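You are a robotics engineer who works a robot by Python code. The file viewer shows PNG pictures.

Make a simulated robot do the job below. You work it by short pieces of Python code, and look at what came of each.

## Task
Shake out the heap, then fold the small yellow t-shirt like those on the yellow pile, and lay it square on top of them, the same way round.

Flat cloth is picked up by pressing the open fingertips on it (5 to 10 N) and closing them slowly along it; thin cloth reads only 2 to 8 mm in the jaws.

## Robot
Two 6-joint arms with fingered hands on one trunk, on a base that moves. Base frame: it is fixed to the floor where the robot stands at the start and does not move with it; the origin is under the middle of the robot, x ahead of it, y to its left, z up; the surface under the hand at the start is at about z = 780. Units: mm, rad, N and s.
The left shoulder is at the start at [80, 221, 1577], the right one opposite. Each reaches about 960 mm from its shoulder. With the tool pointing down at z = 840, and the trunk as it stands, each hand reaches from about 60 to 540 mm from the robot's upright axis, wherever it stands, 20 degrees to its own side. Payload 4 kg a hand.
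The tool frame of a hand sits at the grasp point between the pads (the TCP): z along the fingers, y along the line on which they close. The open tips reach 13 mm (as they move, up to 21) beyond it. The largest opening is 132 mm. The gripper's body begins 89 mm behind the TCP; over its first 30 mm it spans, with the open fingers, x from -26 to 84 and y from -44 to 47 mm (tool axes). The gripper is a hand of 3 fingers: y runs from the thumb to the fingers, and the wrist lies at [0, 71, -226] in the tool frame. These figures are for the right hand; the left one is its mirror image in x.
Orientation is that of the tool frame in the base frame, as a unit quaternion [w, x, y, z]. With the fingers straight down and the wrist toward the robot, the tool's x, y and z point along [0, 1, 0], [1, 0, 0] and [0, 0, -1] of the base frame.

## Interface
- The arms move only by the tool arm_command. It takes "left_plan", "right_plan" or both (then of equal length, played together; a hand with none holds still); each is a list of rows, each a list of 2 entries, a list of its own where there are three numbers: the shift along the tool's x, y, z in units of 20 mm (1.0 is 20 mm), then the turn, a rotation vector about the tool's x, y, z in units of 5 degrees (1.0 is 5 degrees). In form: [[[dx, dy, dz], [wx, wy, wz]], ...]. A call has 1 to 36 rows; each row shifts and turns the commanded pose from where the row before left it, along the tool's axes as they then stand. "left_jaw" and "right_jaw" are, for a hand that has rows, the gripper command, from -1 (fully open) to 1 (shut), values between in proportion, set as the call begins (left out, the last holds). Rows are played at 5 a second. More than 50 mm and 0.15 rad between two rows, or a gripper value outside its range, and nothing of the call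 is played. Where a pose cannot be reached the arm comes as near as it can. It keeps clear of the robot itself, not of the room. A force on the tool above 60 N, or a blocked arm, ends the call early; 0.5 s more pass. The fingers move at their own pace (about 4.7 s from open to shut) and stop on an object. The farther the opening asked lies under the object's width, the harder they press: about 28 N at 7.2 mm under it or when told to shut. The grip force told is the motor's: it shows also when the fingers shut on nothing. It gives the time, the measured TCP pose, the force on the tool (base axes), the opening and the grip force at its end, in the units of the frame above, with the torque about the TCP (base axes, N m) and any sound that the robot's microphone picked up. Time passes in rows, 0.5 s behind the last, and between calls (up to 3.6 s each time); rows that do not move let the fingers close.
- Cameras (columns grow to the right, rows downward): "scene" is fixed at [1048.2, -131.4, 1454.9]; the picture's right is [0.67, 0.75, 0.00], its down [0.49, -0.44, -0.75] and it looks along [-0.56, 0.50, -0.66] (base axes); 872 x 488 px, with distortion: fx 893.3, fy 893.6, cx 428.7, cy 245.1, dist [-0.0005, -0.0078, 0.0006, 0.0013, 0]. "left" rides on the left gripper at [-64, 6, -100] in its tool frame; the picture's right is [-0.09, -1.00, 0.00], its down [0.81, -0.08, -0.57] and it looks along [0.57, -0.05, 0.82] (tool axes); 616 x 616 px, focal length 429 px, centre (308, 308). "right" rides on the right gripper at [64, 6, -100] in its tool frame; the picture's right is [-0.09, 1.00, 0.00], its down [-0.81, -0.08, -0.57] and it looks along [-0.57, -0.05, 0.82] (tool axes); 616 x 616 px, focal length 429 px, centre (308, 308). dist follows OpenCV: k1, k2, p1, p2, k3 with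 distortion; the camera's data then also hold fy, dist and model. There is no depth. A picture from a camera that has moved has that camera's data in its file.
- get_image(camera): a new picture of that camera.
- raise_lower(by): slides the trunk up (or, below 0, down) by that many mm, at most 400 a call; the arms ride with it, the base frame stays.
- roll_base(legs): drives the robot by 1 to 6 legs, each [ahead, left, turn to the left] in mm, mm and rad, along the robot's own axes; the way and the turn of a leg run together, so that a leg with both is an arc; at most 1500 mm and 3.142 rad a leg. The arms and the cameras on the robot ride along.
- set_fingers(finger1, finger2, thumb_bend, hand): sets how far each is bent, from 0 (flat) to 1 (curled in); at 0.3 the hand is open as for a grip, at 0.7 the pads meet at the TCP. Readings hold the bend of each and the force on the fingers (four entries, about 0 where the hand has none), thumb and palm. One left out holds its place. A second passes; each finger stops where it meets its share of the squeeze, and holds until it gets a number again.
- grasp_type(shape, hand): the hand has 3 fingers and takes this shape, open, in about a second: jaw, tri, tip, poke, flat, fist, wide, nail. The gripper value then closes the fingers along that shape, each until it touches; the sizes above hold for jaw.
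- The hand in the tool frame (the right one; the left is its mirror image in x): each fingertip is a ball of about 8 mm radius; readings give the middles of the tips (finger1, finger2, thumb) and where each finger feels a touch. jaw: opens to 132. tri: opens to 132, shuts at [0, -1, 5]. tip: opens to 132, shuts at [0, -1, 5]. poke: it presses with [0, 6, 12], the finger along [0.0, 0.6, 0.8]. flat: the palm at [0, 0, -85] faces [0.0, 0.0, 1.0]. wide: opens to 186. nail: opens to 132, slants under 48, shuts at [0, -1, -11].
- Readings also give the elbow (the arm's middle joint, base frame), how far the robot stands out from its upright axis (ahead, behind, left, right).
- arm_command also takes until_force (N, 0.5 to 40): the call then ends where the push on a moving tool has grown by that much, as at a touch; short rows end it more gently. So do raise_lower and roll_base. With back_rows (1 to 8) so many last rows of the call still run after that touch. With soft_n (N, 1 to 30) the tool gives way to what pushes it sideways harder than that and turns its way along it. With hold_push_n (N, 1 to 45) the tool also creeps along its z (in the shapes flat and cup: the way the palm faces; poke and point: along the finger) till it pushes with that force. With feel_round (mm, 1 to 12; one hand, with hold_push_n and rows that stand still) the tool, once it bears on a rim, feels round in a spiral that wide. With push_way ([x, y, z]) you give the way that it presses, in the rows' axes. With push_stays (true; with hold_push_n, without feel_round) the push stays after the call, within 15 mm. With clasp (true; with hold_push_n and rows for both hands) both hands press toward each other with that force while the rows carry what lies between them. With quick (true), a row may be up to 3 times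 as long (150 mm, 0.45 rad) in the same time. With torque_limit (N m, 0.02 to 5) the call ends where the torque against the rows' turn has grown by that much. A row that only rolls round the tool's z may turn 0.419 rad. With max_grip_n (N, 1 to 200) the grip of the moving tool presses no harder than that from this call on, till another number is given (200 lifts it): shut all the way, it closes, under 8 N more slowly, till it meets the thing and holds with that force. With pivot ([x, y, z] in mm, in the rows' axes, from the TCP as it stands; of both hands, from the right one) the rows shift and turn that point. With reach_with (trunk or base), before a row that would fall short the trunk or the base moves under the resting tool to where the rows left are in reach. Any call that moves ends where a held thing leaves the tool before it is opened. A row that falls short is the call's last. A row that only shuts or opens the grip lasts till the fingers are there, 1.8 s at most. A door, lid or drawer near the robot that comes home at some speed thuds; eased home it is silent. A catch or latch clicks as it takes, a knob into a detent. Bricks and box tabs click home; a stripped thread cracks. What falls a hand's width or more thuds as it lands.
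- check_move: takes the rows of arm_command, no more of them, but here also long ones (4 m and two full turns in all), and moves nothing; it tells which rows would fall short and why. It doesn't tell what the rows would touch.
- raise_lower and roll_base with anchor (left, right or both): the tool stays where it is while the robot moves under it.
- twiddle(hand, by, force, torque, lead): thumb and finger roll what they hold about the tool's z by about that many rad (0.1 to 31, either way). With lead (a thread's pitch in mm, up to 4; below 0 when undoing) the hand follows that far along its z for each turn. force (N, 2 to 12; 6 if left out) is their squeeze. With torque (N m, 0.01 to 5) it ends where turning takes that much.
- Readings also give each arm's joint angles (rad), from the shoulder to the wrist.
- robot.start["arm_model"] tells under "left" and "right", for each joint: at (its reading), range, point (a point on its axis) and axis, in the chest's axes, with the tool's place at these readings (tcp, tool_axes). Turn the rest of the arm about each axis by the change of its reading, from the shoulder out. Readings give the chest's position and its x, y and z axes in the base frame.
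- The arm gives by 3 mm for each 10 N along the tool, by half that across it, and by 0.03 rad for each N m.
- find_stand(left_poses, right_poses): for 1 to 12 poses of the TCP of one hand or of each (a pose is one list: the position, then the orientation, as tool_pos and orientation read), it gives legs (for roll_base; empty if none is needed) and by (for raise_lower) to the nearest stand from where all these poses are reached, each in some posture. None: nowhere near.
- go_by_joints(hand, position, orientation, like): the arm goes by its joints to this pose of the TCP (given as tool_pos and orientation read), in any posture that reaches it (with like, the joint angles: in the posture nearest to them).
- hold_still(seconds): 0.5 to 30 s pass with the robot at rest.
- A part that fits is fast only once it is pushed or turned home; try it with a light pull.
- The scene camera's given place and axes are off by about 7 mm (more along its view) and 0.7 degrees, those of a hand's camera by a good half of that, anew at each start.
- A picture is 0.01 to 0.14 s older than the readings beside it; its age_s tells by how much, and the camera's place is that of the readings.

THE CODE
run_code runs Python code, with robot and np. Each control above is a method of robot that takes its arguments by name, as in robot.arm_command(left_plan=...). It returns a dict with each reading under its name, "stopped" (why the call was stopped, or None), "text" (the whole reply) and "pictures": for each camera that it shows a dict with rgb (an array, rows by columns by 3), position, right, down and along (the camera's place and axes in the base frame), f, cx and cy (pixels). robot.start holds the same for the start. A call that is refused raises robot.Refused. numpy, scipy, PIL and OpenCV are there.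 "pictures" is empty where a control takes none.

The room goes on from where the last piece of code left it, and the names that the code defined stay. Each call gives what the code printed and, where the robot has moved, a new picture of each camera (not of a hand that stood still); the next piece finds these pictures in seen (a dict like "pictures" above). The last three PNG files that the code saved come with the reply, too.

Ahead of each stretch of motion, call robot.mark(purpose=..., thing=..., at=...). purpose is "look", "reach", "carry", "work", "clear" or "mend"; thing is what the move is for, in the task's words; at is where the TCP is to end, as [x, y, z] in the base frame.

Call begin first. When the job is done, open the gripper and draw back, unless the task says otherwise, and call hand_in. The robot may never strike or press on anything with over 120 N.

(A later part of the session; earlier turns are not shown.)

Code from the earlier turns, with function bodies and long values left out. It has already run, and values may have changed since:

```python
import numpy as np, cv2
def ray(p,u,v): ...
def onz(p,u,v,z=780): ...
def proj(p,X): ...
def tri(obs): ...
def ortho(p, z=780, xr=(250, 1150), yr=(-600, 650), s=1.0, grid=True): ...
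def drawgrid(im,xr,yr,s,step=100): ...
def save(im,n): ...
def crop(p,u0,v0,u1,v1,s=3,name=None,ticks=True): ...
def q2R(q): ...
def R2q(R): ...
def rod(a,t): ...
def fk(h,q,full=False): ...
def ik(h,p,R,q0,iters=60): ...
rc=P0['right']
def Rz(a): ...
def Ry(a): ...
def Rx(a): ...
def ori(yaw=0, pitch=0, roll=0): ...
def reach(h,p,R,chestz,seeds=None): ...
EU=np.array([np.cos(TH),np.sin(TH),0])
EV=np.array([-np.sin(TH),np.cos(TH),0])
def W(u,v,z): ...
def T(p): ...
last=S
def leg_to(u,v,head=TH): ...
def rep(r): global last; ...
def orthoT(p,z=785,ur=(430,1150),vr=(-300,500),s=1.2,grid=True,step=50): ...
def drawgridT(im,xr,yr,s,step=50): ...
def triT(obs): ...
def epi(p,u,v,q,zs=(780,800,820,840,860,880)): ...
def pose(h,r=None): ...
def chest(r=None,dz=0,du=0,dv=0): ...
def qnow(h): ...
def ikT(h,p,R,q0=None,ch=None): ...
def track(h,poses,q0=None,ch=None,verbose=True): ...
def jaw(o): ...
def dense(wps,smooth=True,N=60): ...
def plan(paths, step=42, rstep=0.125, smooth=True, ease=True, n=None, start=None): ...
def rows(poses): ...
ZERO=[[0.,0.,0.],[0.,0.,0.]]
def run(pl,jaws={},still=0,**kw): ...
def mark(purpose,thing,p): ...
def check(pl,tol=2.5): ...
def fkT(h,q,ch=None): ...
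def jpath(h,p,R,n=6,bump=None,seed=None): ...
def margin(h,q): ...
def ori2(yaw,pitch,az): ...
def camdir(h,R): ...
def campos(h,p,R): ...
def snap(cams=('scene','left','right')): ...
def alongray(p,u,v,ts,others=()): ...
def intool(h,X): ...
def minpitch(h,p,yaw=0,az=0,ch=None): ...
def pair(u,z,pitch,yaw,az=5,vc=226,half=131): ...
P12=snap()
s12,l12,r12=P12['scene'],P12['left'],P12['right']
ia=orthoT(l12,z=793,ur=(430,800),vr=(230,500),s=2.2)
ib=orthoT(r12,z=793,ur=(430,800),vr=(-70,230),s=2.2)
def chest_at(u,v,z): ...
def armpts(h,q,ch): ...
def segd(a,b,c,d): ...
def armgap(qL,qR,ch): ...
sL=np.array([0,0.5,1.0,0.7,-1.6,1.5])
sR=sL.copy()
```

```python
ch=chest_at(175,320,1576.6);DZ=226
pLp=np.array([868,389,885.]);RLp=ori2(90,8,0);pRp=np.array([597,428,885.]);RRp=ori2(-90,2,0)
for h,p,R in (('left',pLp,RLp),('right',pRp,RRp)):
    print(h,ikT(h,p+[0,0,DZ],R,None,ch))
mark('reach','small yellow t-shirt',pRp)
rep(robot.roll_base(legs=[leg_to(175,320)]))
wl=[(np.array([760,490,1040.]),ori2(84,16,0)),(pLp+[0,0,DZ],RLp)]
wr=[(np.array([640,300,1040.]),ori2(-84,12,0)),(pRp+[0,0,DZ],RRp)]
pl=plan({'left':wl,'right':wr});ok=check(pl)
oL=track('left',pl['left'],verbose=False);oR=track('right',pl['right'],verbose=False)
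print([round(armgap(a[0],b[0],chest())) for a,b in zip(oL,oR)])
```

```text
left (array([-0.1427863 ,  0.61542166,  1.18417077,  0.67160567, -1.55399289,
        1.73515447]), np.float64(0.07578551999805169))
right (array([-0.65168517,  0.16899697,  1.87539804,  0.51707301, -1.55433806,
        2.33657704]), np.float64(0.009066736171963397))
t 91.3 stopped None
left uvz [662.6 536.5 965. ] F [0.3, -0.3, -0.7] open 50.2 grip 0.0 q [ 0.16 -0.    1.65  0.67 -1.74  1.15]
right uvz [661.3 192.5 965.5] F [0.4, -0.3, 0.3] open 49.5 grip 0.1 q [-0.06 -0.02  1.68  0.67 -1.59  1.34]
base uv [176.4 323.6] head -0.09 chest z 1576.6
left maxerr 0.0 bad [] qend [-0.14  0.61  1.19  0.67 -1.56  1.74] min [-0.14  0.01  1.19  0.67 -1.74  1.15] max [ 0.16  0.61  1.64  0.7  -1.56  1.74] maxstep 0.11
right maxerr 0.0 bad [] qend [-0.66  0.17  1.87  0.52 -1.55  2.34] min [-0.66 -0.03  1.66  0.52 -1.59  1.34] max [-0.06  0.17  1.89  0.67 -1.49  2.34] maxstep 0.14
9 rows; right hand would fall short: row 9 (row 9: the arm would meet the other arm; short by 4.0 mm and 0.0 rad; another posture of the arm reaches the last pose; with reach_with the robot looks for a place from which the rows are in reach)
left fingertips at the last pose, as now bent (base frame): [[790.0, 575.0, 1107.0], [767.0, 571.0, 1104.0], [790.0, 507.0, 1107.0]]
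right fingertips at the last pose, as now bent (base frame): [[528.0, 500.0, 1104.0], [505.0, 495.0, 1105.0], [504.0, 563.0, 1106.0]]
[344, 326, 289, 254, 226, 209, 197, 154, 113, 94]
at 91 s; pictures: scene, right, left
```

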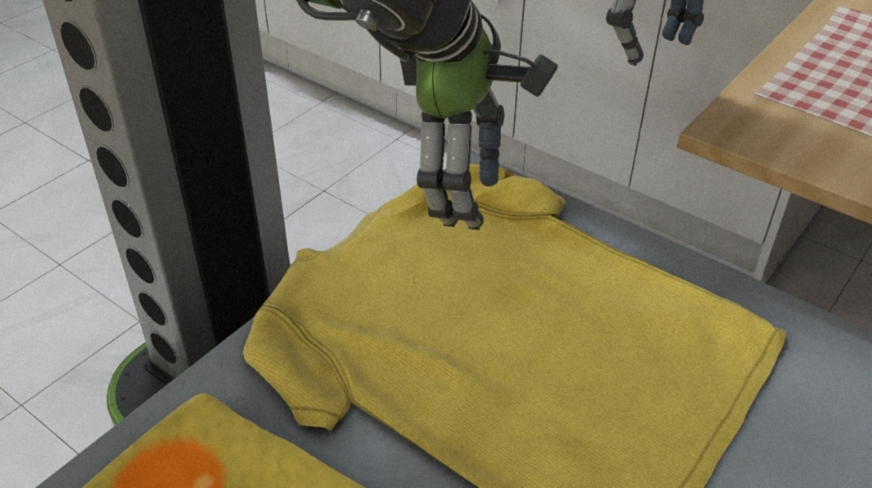

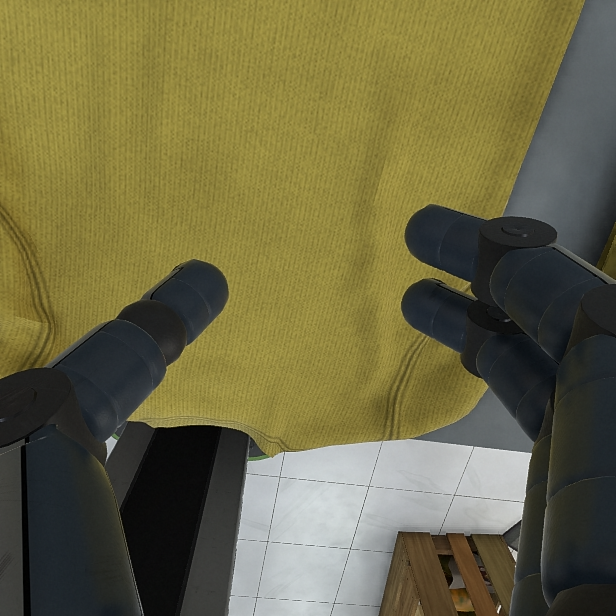

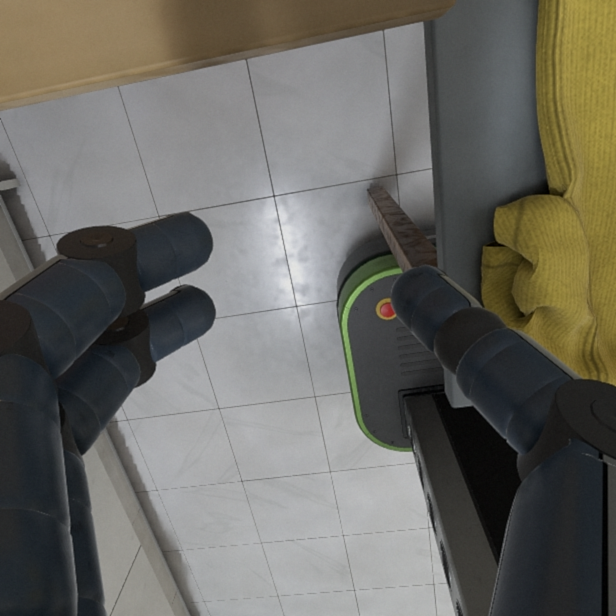

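```python
DZ=226
pLp=np.array([866,392,862.]);pRp=np.array([597,395,868.])
wl=[(np.array([760,490,1030.]),ori2(84,16,0)),(pLp+[0,0,DZ],RLp)]
wr=[(np.array([640,290,1030.]),ori2(-84,12,0)),(pRp+[0,0,DZ],RRp)]
pl=plan({'left':wl,'right':wr});ok=check(pl)
def gaps(pl,ch=None):
    oL=track('left',pl['left'],ch=ch,verbose=False);oR=track('right',pl['right'],ch=ch,verbose=False)
    return [round(armgap(a[0],b[0],ch or chest())) for a,b in zip(oL,oR)]
print(gaps(pl))
if ok:
    run(pl,{'left':28,'right':24})
    P13=snap()
    rep(robot.raise_lower(by=-DZ))
    save(orthoT(P13['left'],z=793,ur=(430,1030),vr=(-20,500),s=1.6),'a.png')
```

```text
left maxerr 0.0 bad [] qend [-0.14  0.6   1.15  0.68 -1.51  1.7 ] min [-0.14  0.01  1.15  0.67 -1.74  1.15] max [ 0.16  0.6   1.63  0.7  -1.51  1.7 ] maxstep 0.13
right maxerr 0.0 bad [] qend [-0.59  0.11  1.9   0.55 -1.55  2.27] min [-0.59 -0.03  1.66  0.55 -1.59  1.34] max [-0.06  0.11  1.9   0.67 -1.49  2.27] maxstep 0.14
8 rows; every row is in reach
left fingertips at the last pose, as now bent (base frame): [[787.0, 578.0, 1084.0], [764.0, 573.0, 1081.0], [788.0, 510.0, 1084.0]]
right fingertips at the last pose, as now bent (base frame): [[534.0, 467.0, 1088.0], [511.0, 463.0, 1088.0], [510.0, 531.0, 1089.0]]
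[344, 324, 284, 250, 226, 216, 188, 148, 129]
t 94.2 stopped None
left uvz [ 866.2  393.4 1088.1] F [0.1, 0.1, -1.3] open 28.4 grip 0.0 q [-0.14  0.58  1.19  0.67 -1.52  1.71]
right uvz [ 597.8  396.1 1093.2] F [0.5, -0.5, -0.5] open 23.8 grip 0.0 q [-0.6   0.09  1.92  0.54 -1.55  2.28]
base uv [176.3 323.5] head -0.09 chest z 1576.6
left off [0.2 1.4 0.1] 0.1 deg
right off [ 0.8  1.1 -0.8] 0.3 deg
t 97.4 stopped None
left uvz [866.8 393.1 862.6] F [0.1, -0.1, -0.5] open 28.4 grip 0.1 q [-0.14  0.58  1.19  0.67 -1.53  1.71]
right uvz [597.9 395.6 867.9] F [0.1, -0.1, 0.3] open 23.8 grip 0.1 q [-0.6   0.09  1.92  0.54 -1.56  2.28]
base uv [176.4 323.5] head -0.09 chest z 1350.1
at 97 s; pictures: scene, right, left, a.png
```

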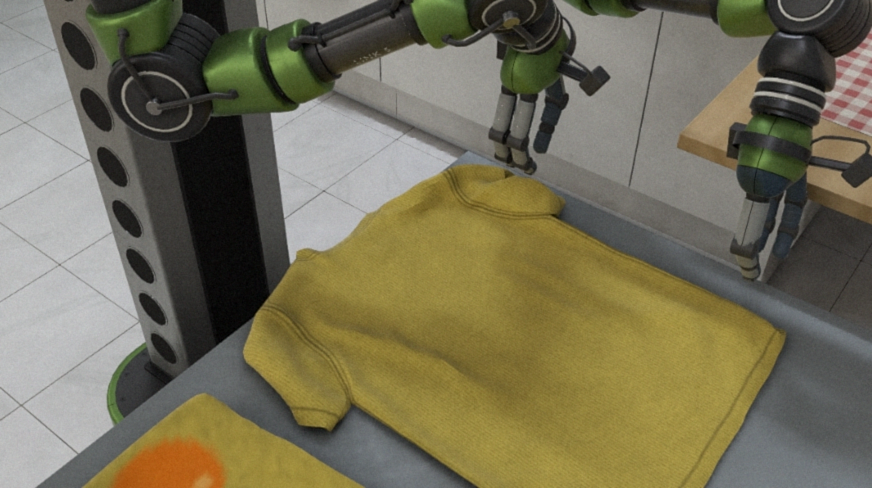

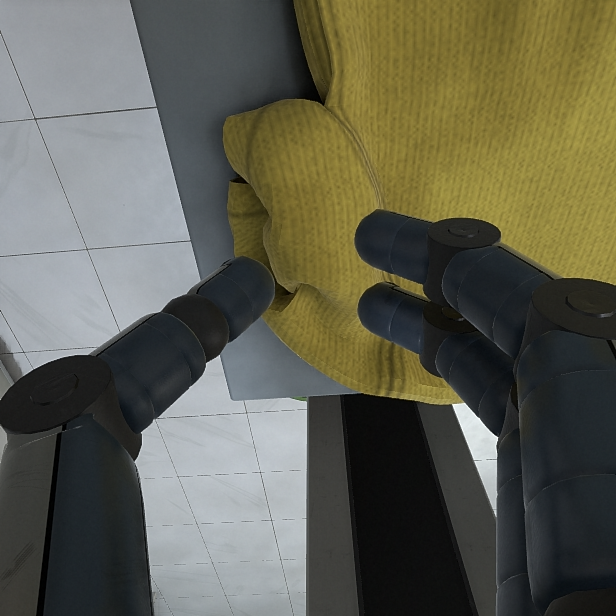

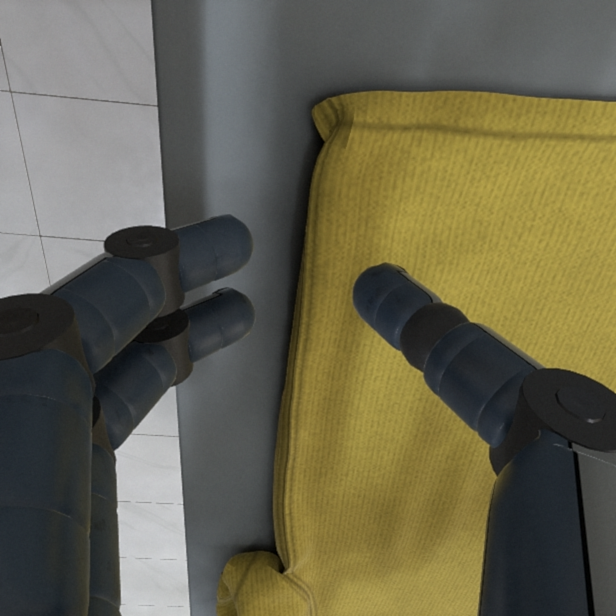

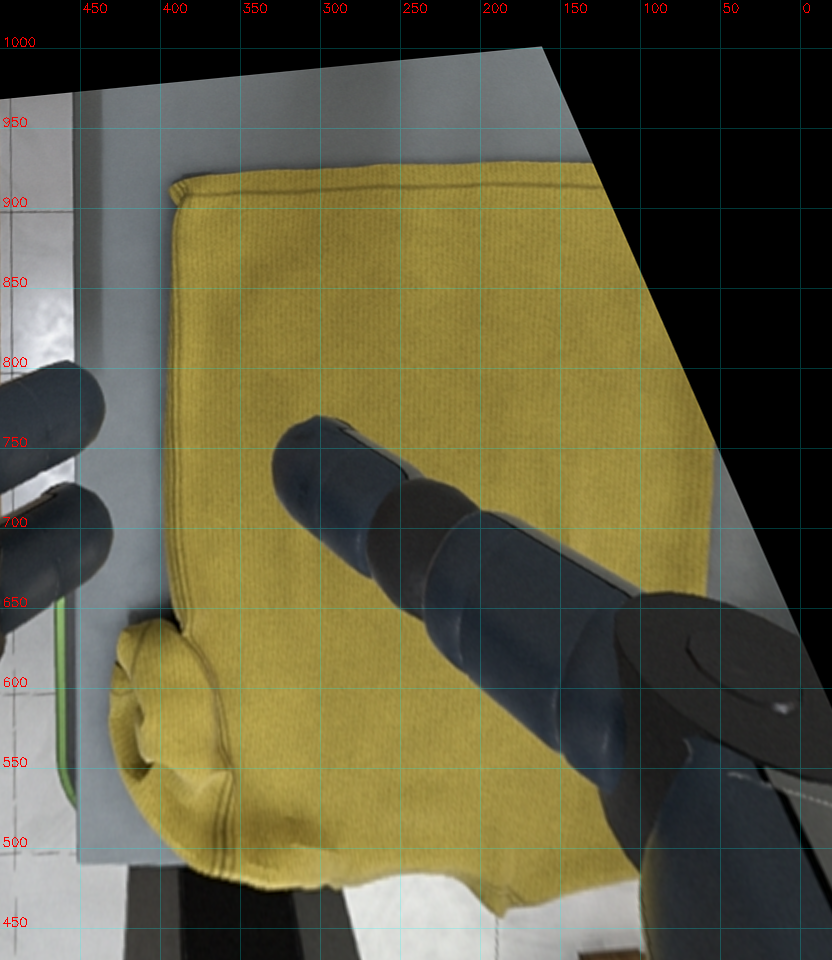

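```python
P14=snap();s14,l14,r14=P14['scene'],P14['left'],P14['right']
def match(pa,pb,uv,zs=np.arange(770,850,1.0),half=14,tilt=True):
    # plane sweep around pixel uv of pa: best height
    out=[]
    ga=cv2.cvtColor(pa['rgb'],cv2.COLOR_RGB2GRAY).astype('float32');gb=cv2.cvtColor(pb['rgb'],cv2.COLOR_RGB2GRAY).astype('float32')
    for z in zs:
        X=onz(pa,*uv,z);g=np.arange(-half,half+.1,0.7);A,B=np.meshgrid(g,g)
        P=X+A[...,None]*EU+B[...,None]*EV
        ua,_=proj(pa,P);ub,_=proj(pb,P)
        a=cv2.remap(ga,ua[...,0].astype('f'),ua[...,1].astype('f'),1);b=cv2.remap(gb,ub[...,0].astype('f'),ub[...,1].astype('f'),1)
        a=cv2.GaussianBlur(a,(0,0),1.2);b=cv2.GaussianBlur(b,(0,0),1.2)
        a-=a.mean();b-=b.mean();out.append((a*b).sum()/np.sqrt((a*a).sum()*(b*b).sum()+1e-6))
    i=int(np.argmax(out));return np.round(T(onz(pa,*uv,zs[i])),1),round(float(out[i]),2)
print('hem corner',match(l14,s14,(320,115)),match(l14,P13['left'],(320,115)))
print('hem mid',match(l14,s14,(520,120)),match(l14,P13['left'],(520,120)))
for uv in ((232,186),(228,120),(275,215),(282,295),(326,105),(232,398),(390,392),(385,215)):
    print(uv,match(r14,l12,uv),match(r14,P13['right'],uv))
save(np.hstack([orthoT(r14,z=793,ur=(470,680),vr=(330,470),s=4,step=10),orthoT(l14,z=793,ur=(740,950),vr=(330,470),s=4,step=10)]),'a.png')
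```

```text
hem corner (array([908.9, 391.7, 796. ]), 0.64) (array([909.9, 392.7, 818. ]), 0.83)
hem mid (array([914.4, 323. , 809. ]), 0.96) (array([915. , 341.1, 847. ]), 0.73)
(232, 186) (array([605.3, 428.3, 787. ]), 0.71) (array([605.3, 428.3, 787. ]), 0.77)
(228, 120) (array([628.8, 428.1, 770. ]), 0.71) (array([631. , 425.3, 785. ]), 0.79)
(275, 215) (array([589.9, 412. , 785. ]), 0.86) (array([591.8, 411.4, 790. ]), 0.83)
(282, 295) (array([561.1, 411.4, 807. ]), 0.76) (array([557.5, 412.2, 801. ]), 0.79)
(326, 105) (array([634.6, 386.3, 798. ]), 0.81) (array([631.8, 385.8, 778. ]), 0.94)
(232, 398) (array([474.8, 454.6, 780. ]), 0.91) (array([541.8, 431.3, 849. ]), 0.51)
(390, 392) (array([493.5, 362.6, 803. ]), 0.8) (array([539.2, 370.4, 849. ]), 0.48)
(385, 215) (array([610.7, 372.5, 849. ]), 0.2) (array([610.7, 372.5, 849. ]), 0.19)
at 97 s; pictures: a.png
```

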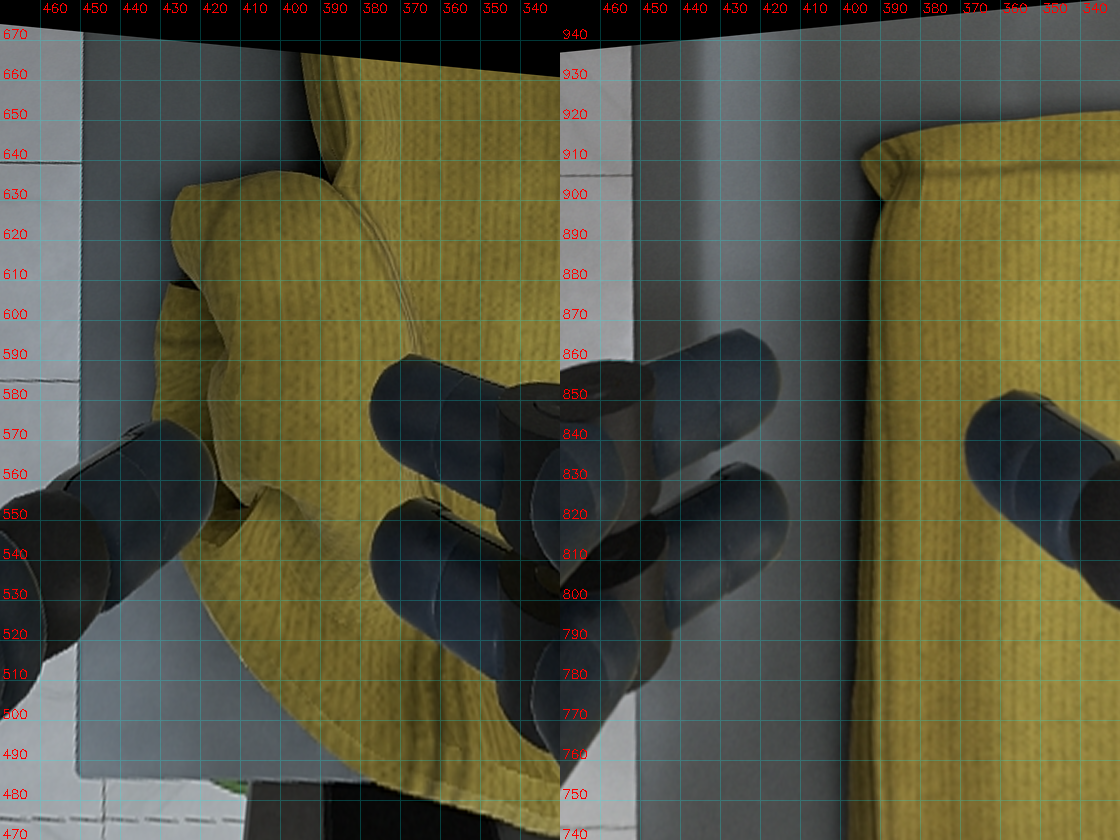

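```python
gL=np.array([868,388,797.]);gR=np.array([592,425,797.]);RLp=ori2(90,6,0);RRp=ori2(-90,2,0)
pl=plan({'left':[(np.array([868,389,828.]),RLp),(gL,RLp)],'right':[(np.array([593,423,832.]),RRp),(gR,RRp)]},step=20)
print(gaps(pl))
if check(pl):
    mark('reach','small yellow t-shirt',gR)
    run(pl)
    r=rep(robot.arm_command(left_plan=[ZERO]*4,right_plan=[ZERO]*4,hold_push_n=6))
    print(r['left_finger forces'],r['right_finger forces'],r['text'][-300:])
```

```text
[129, 125, 116, 113, 119, 126, 130]
left maxerr 0.1 bad [] qend [-0.14  0.64  0.89  0.69 -1.37  1.59] min [-0.14  0.59  0.89  0.67 -1.52  1.59] max [-0.14  0.64  1.16  0.69 -1.37  1.7 ] maxstep 0.06
right maxerr 0.1 bad [] qend [-0.66  0.09  1.71  0.53 -1.34  2.22] min [-0.66  0.09  1.71  0.52 -1.55  2.22] max [-0.59  0.11  1.91  0.54 -1.34  2.28] maxstep 0.04
6 rows; every row is in reach
left fingertips at the last pose, as now bent (base frame): [[791.0, 562.0, 793.0], [768.0, 557.0, 790.0], [788.0, 515.0, 792.0]]
right fingertips at the last pose, as now bent (base frame): [[521.0, 508.0, 792.0], [497.0, 503.0, 791.0], [501.0, 546.0, 792.0]]
t 99.0 stopped None
left uvz [867.  387.8 796.8] F [0.3, 0.0, 0.3] open 28.4 grip 0.0 q [-0.14  0.62  0.93  0.69 -1.38  1.6 ]
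right uvz [591.6 425.2 797.5] F [-0.8, -0.9, 4.2] open 23.8 grip 0.1 q [-0.66  0.08  1.73  0.52 -1.34  2.22]
base uv [176.3 323.5] head -0.09 chest z 1350.5
left off [-1.  -0.2 -0.2] 0.3 deg
right off [-0.4  0.2  0.5] 0.3 deg
t 100.3 stopped None
left uvz [867.3 388.  796. ] F [-1.1, 0.0, 6.2] open 27.1 grip 0.0 q [-0.14  0.63  0.92  0.69 -1.38  1.6 ]
right uvz [591.8 425.7 797.4] F [-1.8, -1.1, 7.5] open 24.1 grip 0.1 q [-0.66  0.09  1.72  0.52 -1.34  2.22]
base uv [176.3 323.5] head -0.09 chest z 1350.5
[0.1, 3.2, 0.0, 0.0, 0.1, 0.0] [0.0, 0.0, 0.0, 0.0, 0.0, 0.0] rn about the tool's z of: [0.698, -1.047]
trunk travel left (down, up): [-603.0, 237.0]
robot x, y, heading: [115.0, 350.0, 0.18]
stands out: [770.0, 290.0, 300.0, 320.0]
chest position: [118.1, 349.2, 1350.5]
chest axes: [[0.9834, 0.1817, -0.0012], [-0.1817, 0.9834, -0.0001], [0.0012, 0.0004, 1.0]]
at 100 s; pictures: scene, right, left
```

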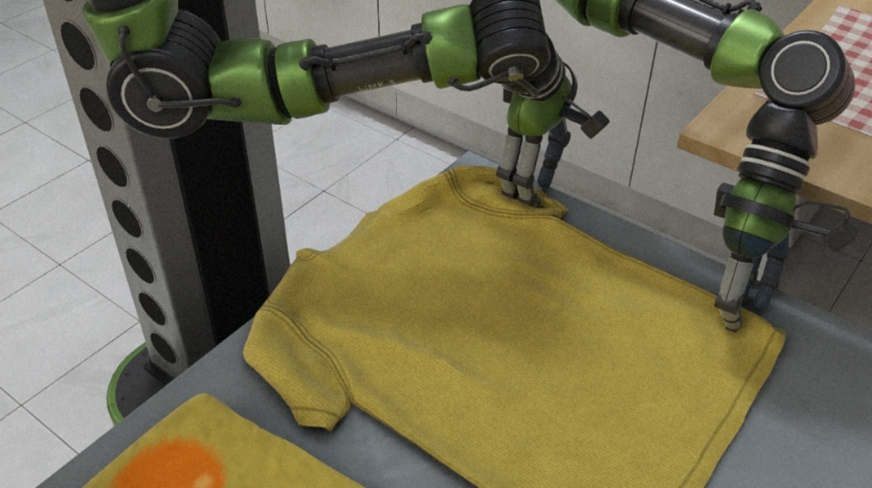

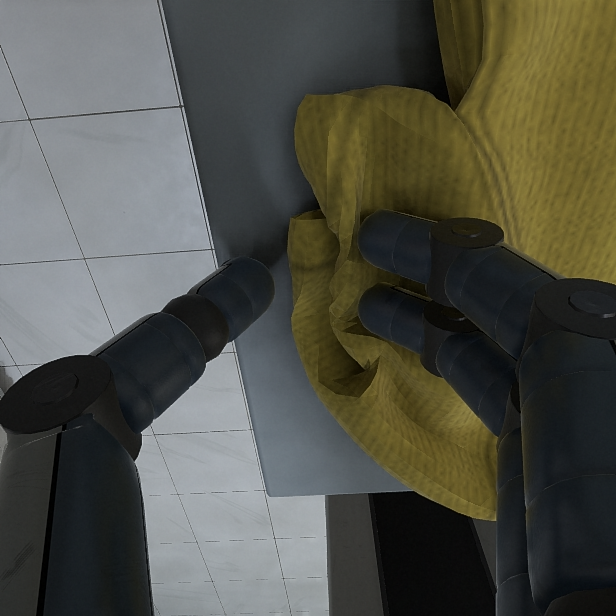

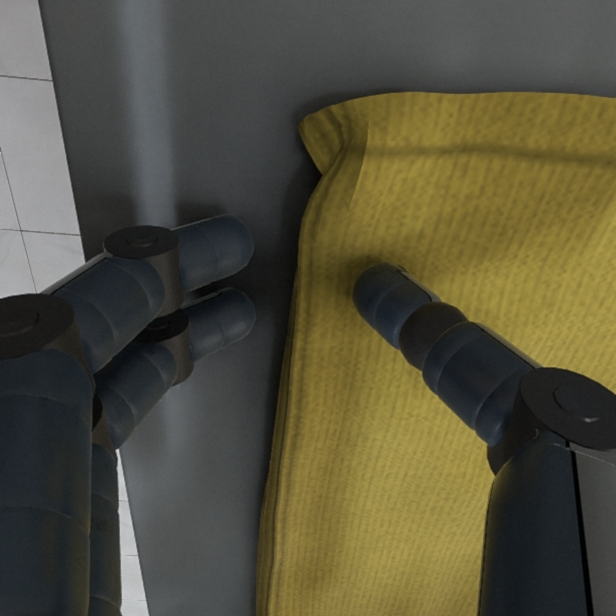

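```python
mark('work','small yellow t-shirt',[592,410,835])
r=rep(robot.arm_command(left_plan=[ZERO]*7,right_plan=[ZERO]*7,left_jaw=1.0,right_jaw=1.0,hold_push_n=6))
pl=plan({'left':[(np.array([868,386,808.]),RLp),(np.array([868,378,822.]),RLp)],'right':[(np.array([592,421,815.]),RRp),(np.array([590,407,850.]),RRp)]},step=18)
print(gaps(pl))
if check(pl): run(pl)
```

```text
t 104.5 stopped None
left uvz [868.3 387.5 795.7] F [0.6, -1.3, 5.0] open 0.0 grip 28.3 q [-0.14  0.63  0.91  0.7  -1.37  1.59]
right uvz [592.  425.  797.4] F [-0.9, -0.7, 6.3] open 0.0 grip 27.9 q [-0.66  0.08  1.72  0.53 -1.34  2.22]
base uv [176.3 323.5] head -0.09 chest z 1350.4
[132, 128, 122, 119, 117, 116]
left maxerr 0.1 bad [] qend [-0.16  0.64  0.96  0.68 -1.41  1.65] min [-0.16  0.64  0.87  0.68 -1.41  1.58] max [-0.14  0.65  0.96  0.7  -1.36  1.65] maxstep 0.03
right maxerr 0.1 bad [] qend [-0.62  0.09  1.86  0.53 -1.49  2.27] min [-0.66  0.09  1.71  0.53 -1.49  2.21] max [-0.62  0.1   1.86  0.53 -1.34  2.27] maxstep 0.04
5 rows; every row is in reach
left fingertips at the last pose, as now bent (base frame): [[796.0, 535.0, 814.0], [773.0, 531.0, 812.0], [786.0, 522.0, 814.0]]
right fingertips at the last pose, as now bent (base frame): [[520.0, 504.0, 842.0], [496.0, 501.0, 843.0], [506.0, 512.0, 844.0]]
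t 106.1 stopped None
left uvz [866.9 378.4 818.7] F [0.2, 0.2, -1.0] open 0.0 grip 12.9 q [-0.16  0.62  1.    0.67 -1.42  1.66]
right uvz [590.2 407.  847.5] F [-0.3, -0.3, -0.4] open 0.0 grip 27.9 q [-0.63  0.08  1.88  0.52 -1.49  2.28]
base uv [176.3 323.5] head -0.09 chest z 1350.4
left off [-1.1  0.4 -3.3] 0.5 deg
right off [ 0.2 -0.  -2.5] 0.4 deg
at 106 s; pictures: scene, right, left
```

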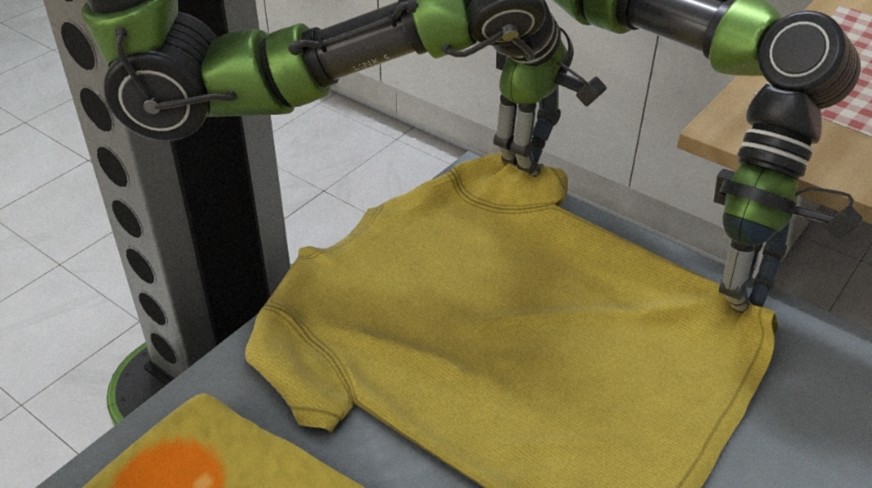

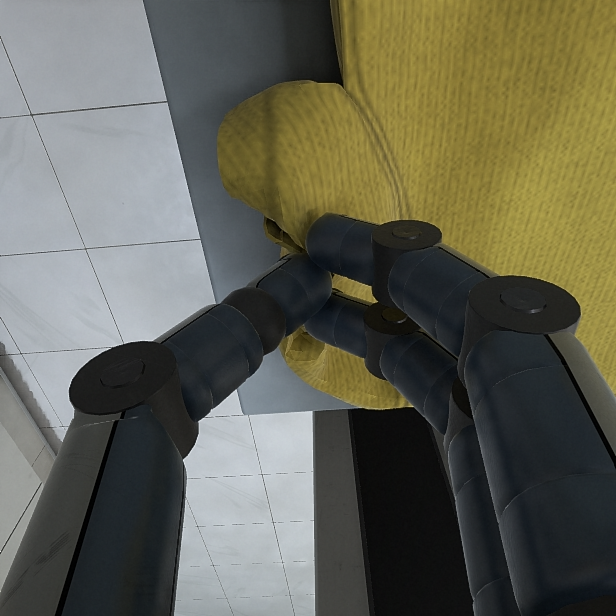

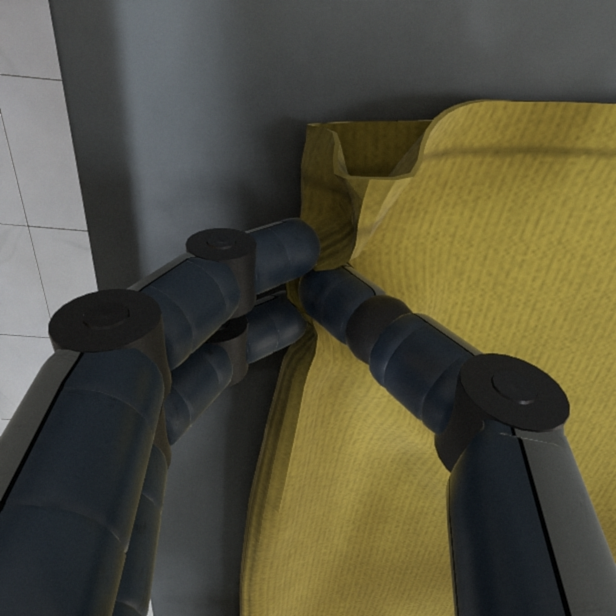

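```python
P15=snap();s15,l15,r15=P15['scene'],P15['left'],P15['right']
save(np.hstack([crop(s15,660,240,820,400,4),crop(s15,430,100,590,260,4)]),'a.png')
crop(l15,220,80,520,420,3,'b.png')
print(last['left_fingertips'],last['right_fingertips'],last['left_finger forces'])
print('low corner',np.round(T(onz(l15,308,124,785))),'upper',triT([(l15,348,178),(s15,763,307)]),triT([(l15,308,124),(s15,777,330)]))
```

```text
[[-12.0, 3.9, 5.8], [12.2, 6.3, 5.2], [-0.3, -7.3, 4.3]] [[12.8, 5.8, 5.8], [-12.7, 2.7, 4.2], [-0.9, -3.8, 4.1]] [0.0, 0.0, 0.1, 0.1, 0.0, 0.1]
low corner [906. 382. 785.] upper (array([893.7, 372.7, 826.1]), array([6.6, 6.6])) (array([906.6, 382.4, 798.3]), array([1.2, 1.2]))
at 106 s; pictures: a.png, b.png
```

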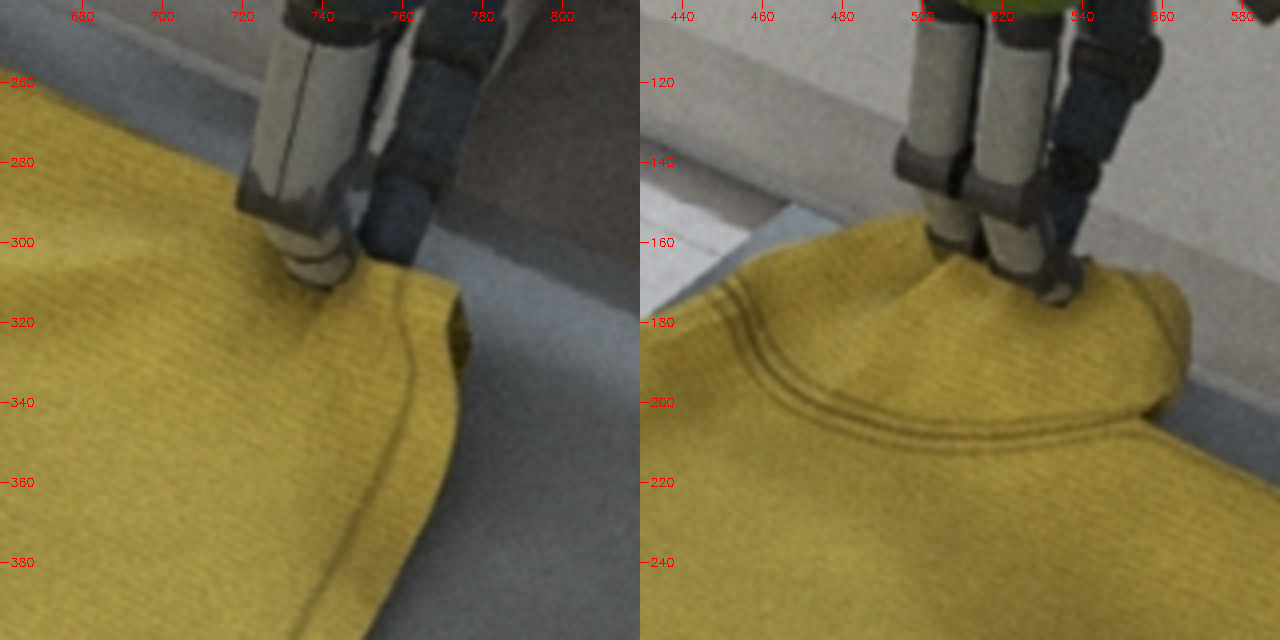

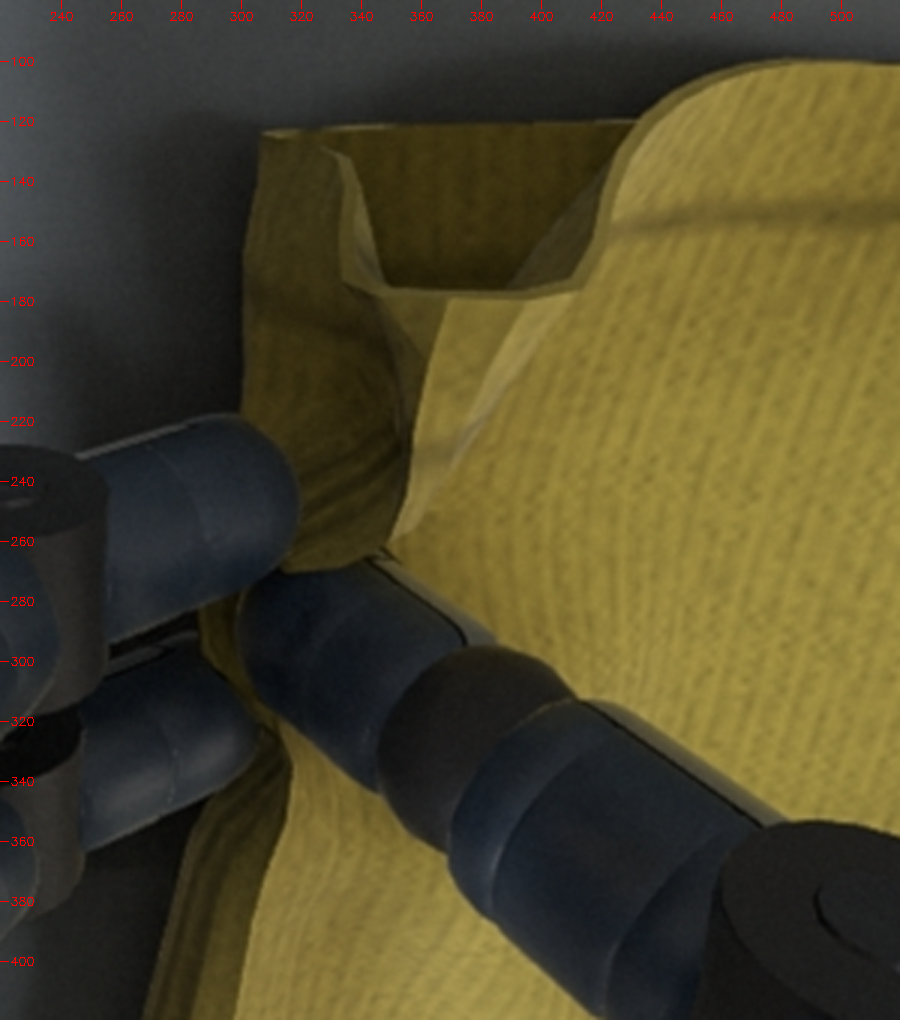

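```python
wl=[([868,358,843],ori2(90,7,0)),([868,318,856],ori2(90,8,0)),([868,282,845],ori2(90,10,0)),([868,260,828],ori2(90,11,0))]
wr=[([588,378,888],RRp),([586,316,915],RRp),([585,245,890],RRp),([585,200,845],RRp)]
pl=plan({'left':[(np.array(a,float),b) for a,b in wl],'right':[(np.array(a,float),b) for a,b in wr]},step=22)
print(gaps(pl))
if check(pl):
    mark('work','small yellow t-shirt',wr[-1][0])
    run(pl)
```

```text
[114, 114, 118, 126, 135, 145, 157, 171, 185, 198, 210, 222, 233, 238]
left maxerr 0.2 bad [] qend [-0.36  0.68  0.9   0.63 -1.21  1.74] min [-0.36  0.63  0.9   0.63 -1.43  1.65] max [-0.16  0.68  1.05  0.67 -1.21  1.77] maxstep 0.03
right maxerr 0.2 bad [] qend [-0.09 -0.12  2.09  0.71 -1.79  1.87] min [-0.63 -0.12  1.86  0.53 -1.82  1.87] max [-0.09  0.09  2.17  0.71 -1.49  2.29] maxstep 0.06
13 rows; every row is in reach
left fingertips at the last pose, as now bent (base frame): [[819.0, 418.0, 824.0], [795.0, 416.0, 821.0], [809.0, 405.0, 823.0]]
right fingertips at the last pose, as now bent (base frame): [[552.0, 299.0, 839.0], [528.0, 298.0, 840.0], [538.0, 307.0, 841.0]]
t 109.9 stopped None
left uvz [868.2 259.5 828. ] F [0.1, -0.2, -0.6] open 0.0 grip 12.4 q [-0.36  0.67  0.93  0.63 -1.23  1.75]
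right uvz [585.1 200.7 844.8] F [0.3, -0.6, 0.4] open 0.0 grip 28.0 q [-0.09 -0.13  2.1   0.71 -1.79  1.88]
base uv [176.3 323.5] head -0.09 chest z 1350.4
left off [ 0.2 -0.5  0. ] 0.5 deg
right off [ 0.1  0.7 -0.2] 0.3 deg
at 110 s; pictures: scene, right, left
```

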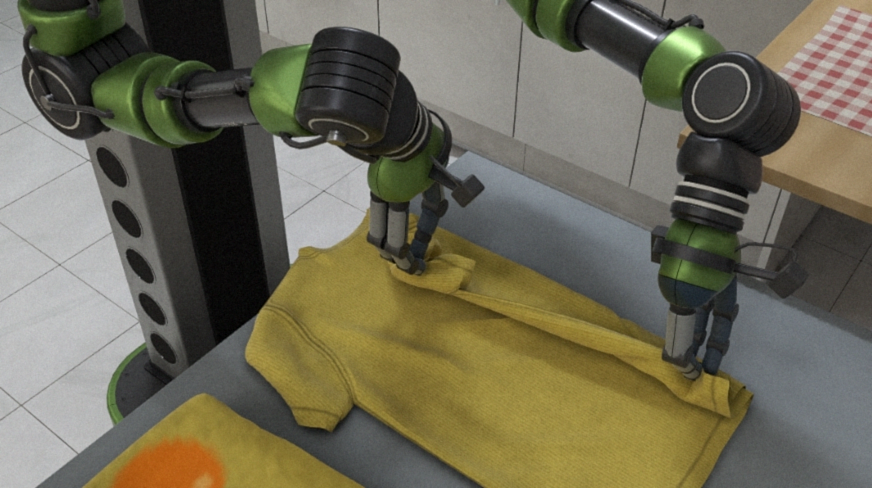

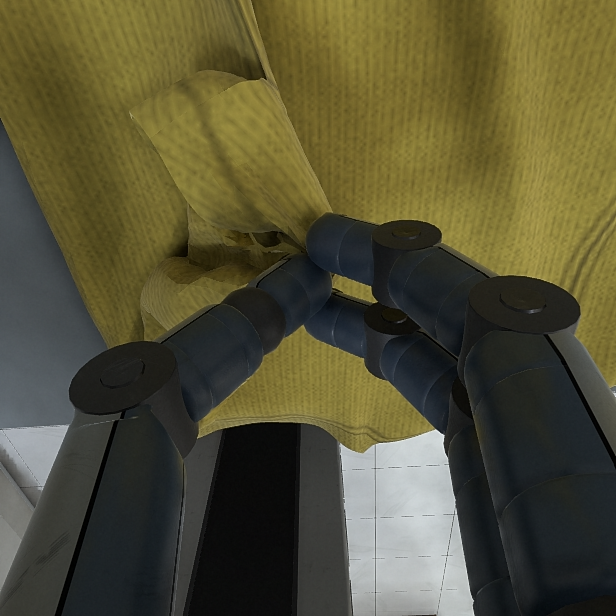

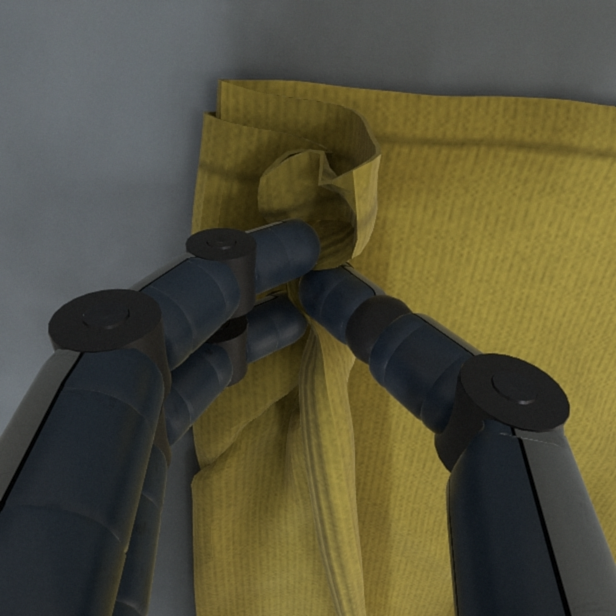

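```python
P16=snap();s16,l16,r16=P16['scene'],P16['left'],P16['right']
save(orthoT(s16,z=790,ur=(430,980),vr=(-40,420),s=1.9),'a.png')
save(np.hstack([orthoT(l16,z=790,ur=(600,950),vr=(150,380),s=2.4,step=25),orthoT(r16,z=790,ur=(400,750),vr=(100,380),s=2.4,step=25)]),'b.png')
crop(s16,330,170,770,450,2.6,'c.png');
```

```text
at 110 s; pictures: a.png, b.png, c.png
```

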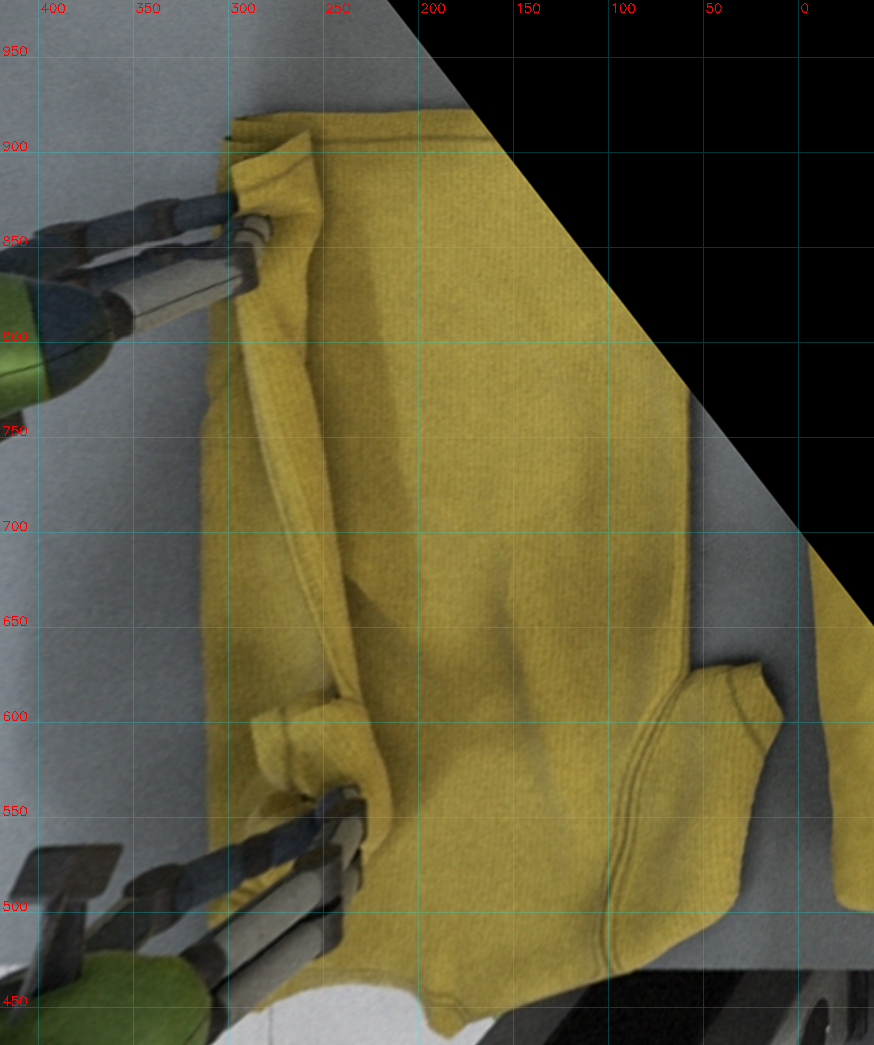

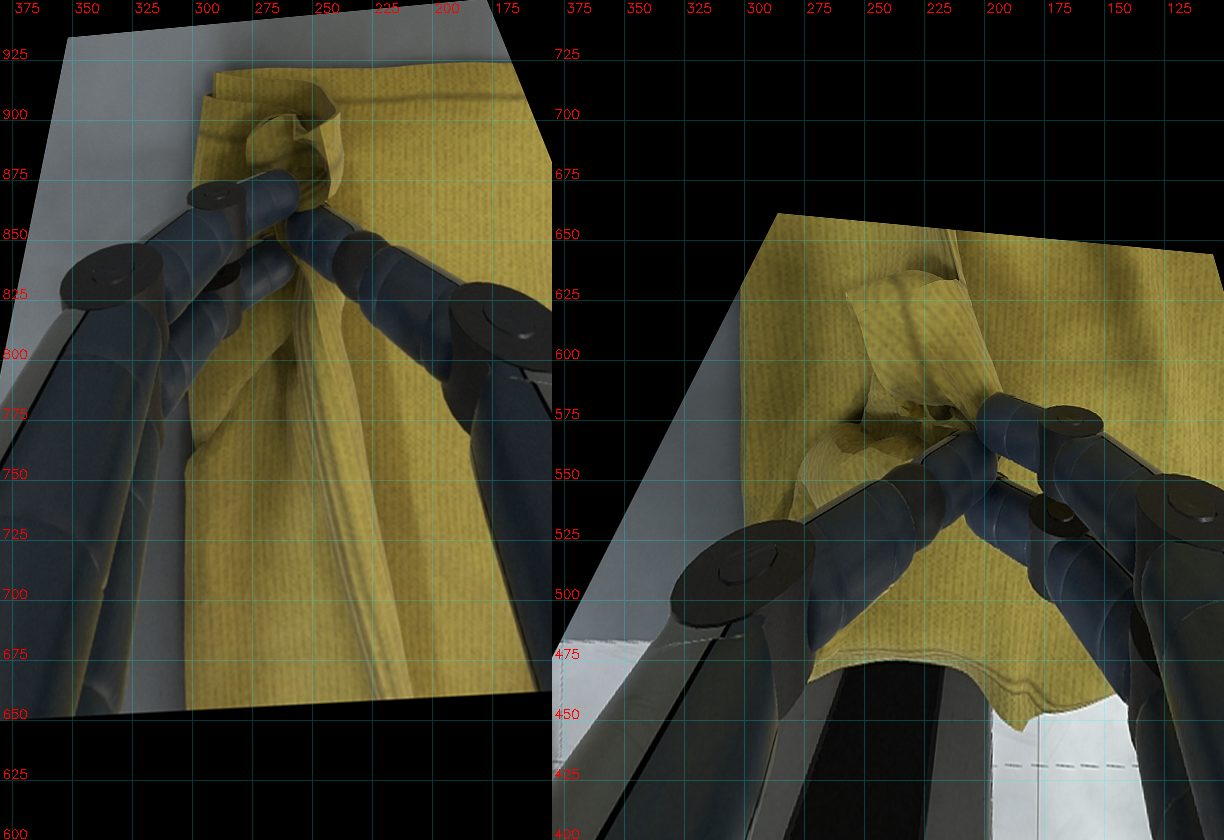

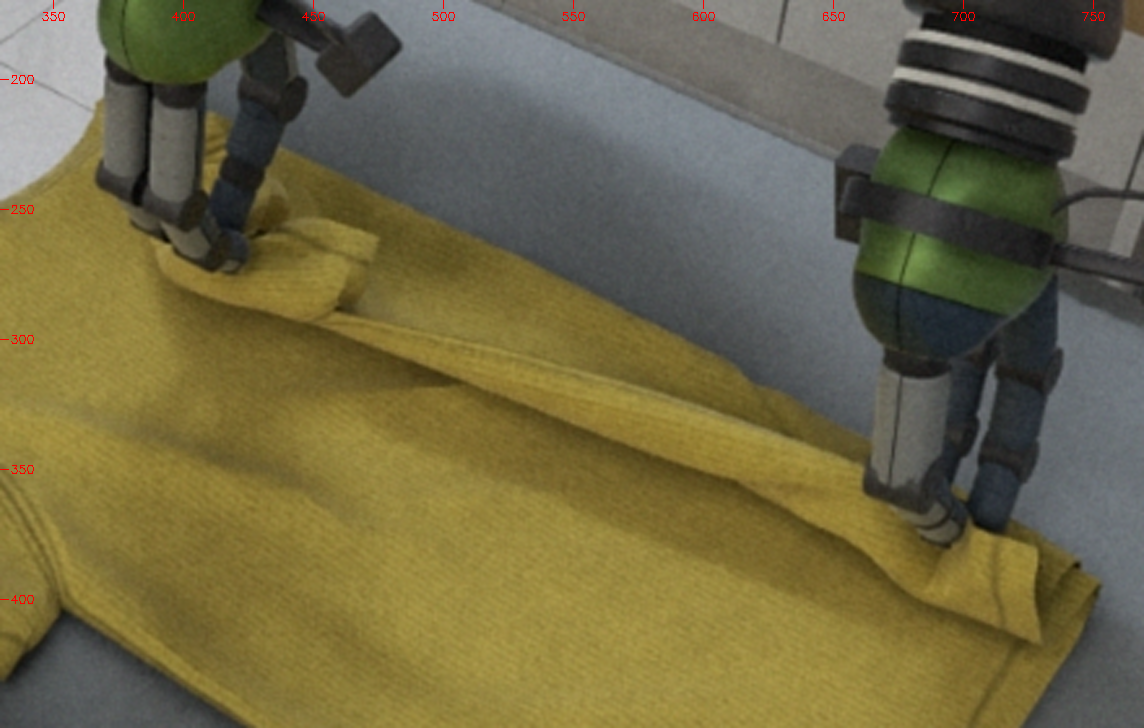

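```python
def orir(yaw,pitch,roll): return Rx(roll)@ori2(yaw,pitch,0)
for roll in (15,25,35,45):
    for pitch in (10,18,25):
        q,e=ikT('left',[866,276,822],orir(90,pitch,roll));print(roll,pitch,np.round(q,2),round(e,1))
for roll in (45,55,60):
    q,e=ikT('right',[585,213,843],orir(-90,5,roll));print('R',roll,np.round(q,2),round(e,1),np.round(armpts('right',q,chest())))
```

```text
15 10 [-0.42  0.76  0.78  0.36 -1.24  1.84] 0.0
15 18 [-0.44  0.64  0.97  0.32 -1.2   1.8 ] 0.0
15 25 [-0.45  0.55  1.09  0.29 -1.13  1.76] 0.0
25 10 [-0.48  0.86  0.57  0.19 -1.2   1.91] 0.0
25 18 [-0.5   0.71  0.83  0.14 -1.2   1.87] 0.1
25 25 [-0.51  0.62  0.98  0.11 -1.16  1.82] 0.1
35 10 [-0.53  1.12  0.03  0.02 -0.98  1.98] 8.8
35 18 [-0.55  0.82  0.61 -0.03 -1.17  1.94] 0.1
35 25 [-0.56  0.7   0.81 -0.07 -1.16  1.88] 0.0
45 10 [-0.58  1.11  0.03 -0.14 -1.05  2.08] 29.0
45 18 [-0.6   1.05  0.13 -0.21 -1.01  2.05] 11.4
45 25 [-0.61  0.83  0.52 -0.24 -1.11  1.96] 0.1
R 45 [ 0.3  -0.15  1.77  1.49 -1.81  1.54] 0.1 [[ 255.   99. 1350.]
 [ 237.  106.  974.]
 [ 565.    4.  952.]
 [ 570.   74.  946.]
 [ 585.  213.  843.]]
R 55 [ 0.35 -0.13  1.63  1.64 -1.85  1.48] 0.0 [[ 255.   99. 1350.]
 [ 247.  103.  974.]
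 [ 565.  -12.  914.]
 [ 570.   58.  920.]
 [ 585.  213.  843.]]
R 60 [ 0.36 -0.11  1.56  1.72 -1.88  1.45] 0.0 [[ 255.   99. 1350.]
 [ 252.  101.  973.]
 [ 565.  -17.  894.]
 [ 570.   52.  906.]
 [ 585.  213.  843.]]
at 110 s; pictures: none, as the robot has not moved
```

```python
wl=[([868,298,849],orir(90,12,4)),([868,332,845],orir(90,14,12)),([868,306,846],orir(90,18,25)),([868,274,826],orir(90,21,35))]
wr=[([586,268,890],orir(-90,3,8)),([586,332,893],orir(-90,4,22)),([585,278,890],orir(-90,5,40)),([585,214,845],orir(-90,5,55))]
pl=plan({'left':[(np.array(a,float),b) for a,b in wl],'right':[(np.array(a,float),b) for a,b in wr]},step=24,rstep=0.1)
print(gaps(pl))
def views(tag='',ur=(430,980),vr=(-40,420),z=790):
    P=snap()
    save(orthoT(P['scene'],z=z,ur=ur,vr=vr,s=1.7),'a.png')
    save(np.hstack([orthoT(P['left'],z=z,ur=ur,vr=vr,s=1.5),orthoT(P['right'],z=z,ur=ur,vr=vr,s=1.5)]),'b.png')
    return P
if check(pl):
    mark('work','small yellow t-shirt',wr[-1][0])
    run(pl)
    P17=views()
```

```text
[237, 233, 223, 213, 200, 189, 176, 170, 176, 187, 197, 210, 224, 239, 246]
left maxerr 0.2 bad [] qend [-0.56  0.78  0.7  -0.05 -1.18  1.91] min [-0.56  0.61  0.7  -0.05 -1.37  1.74] max [-0.31  0.78  1.1   0.64 -1.18  1.91] maxstep 0.1
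right maxerr 0.0 bad [] qend [ 0.34 -0.13  1.64  1.65 -1.85  1.49] min [-0.26 -0.18  1.64  0.71 -1.85  1.49] max [ 0.34 -0.08  2.15  1.65 -1.5   2.05] maxstep 0.13
14 rows; every row is in reach
left fingertips at the last pose, as now bent (base frame): [[816.0, 433.0, 827.0], [793.0, 435.0, 822.0], [806.0, 424.0, 818.0]]
right fingertips at the last pose, as now bent (base frame): [[549.0, 319.0, 837.0], [525.0, 316.0, 840.0], [536.0, 321.0, 846.0]]
t 114.1 stopped None
left uvz [867.9 274.5 826.1] F [0.0, 0.7, -1.1] open 0.0 grip 12.8 q [-0.56  0.75  0.76 -0.05 -1.2   1.92]
right uvz [584.4 213.5 845.2] F [1.3, 1.9, 1.0] open 0.0 grip 27.5 q [ 0.35 -0.14  1.65  1.65 -1.86  1.49]
base uv [176.3 323.5] head -0.09 chest z 1350.4
left off [-0.1  0.5  0.1] 0.4 deg
right off [-0.6 -0.5  0.2] 0.3 deg
at 114 s; pictures: scene, right, left, a.png, b.png
```

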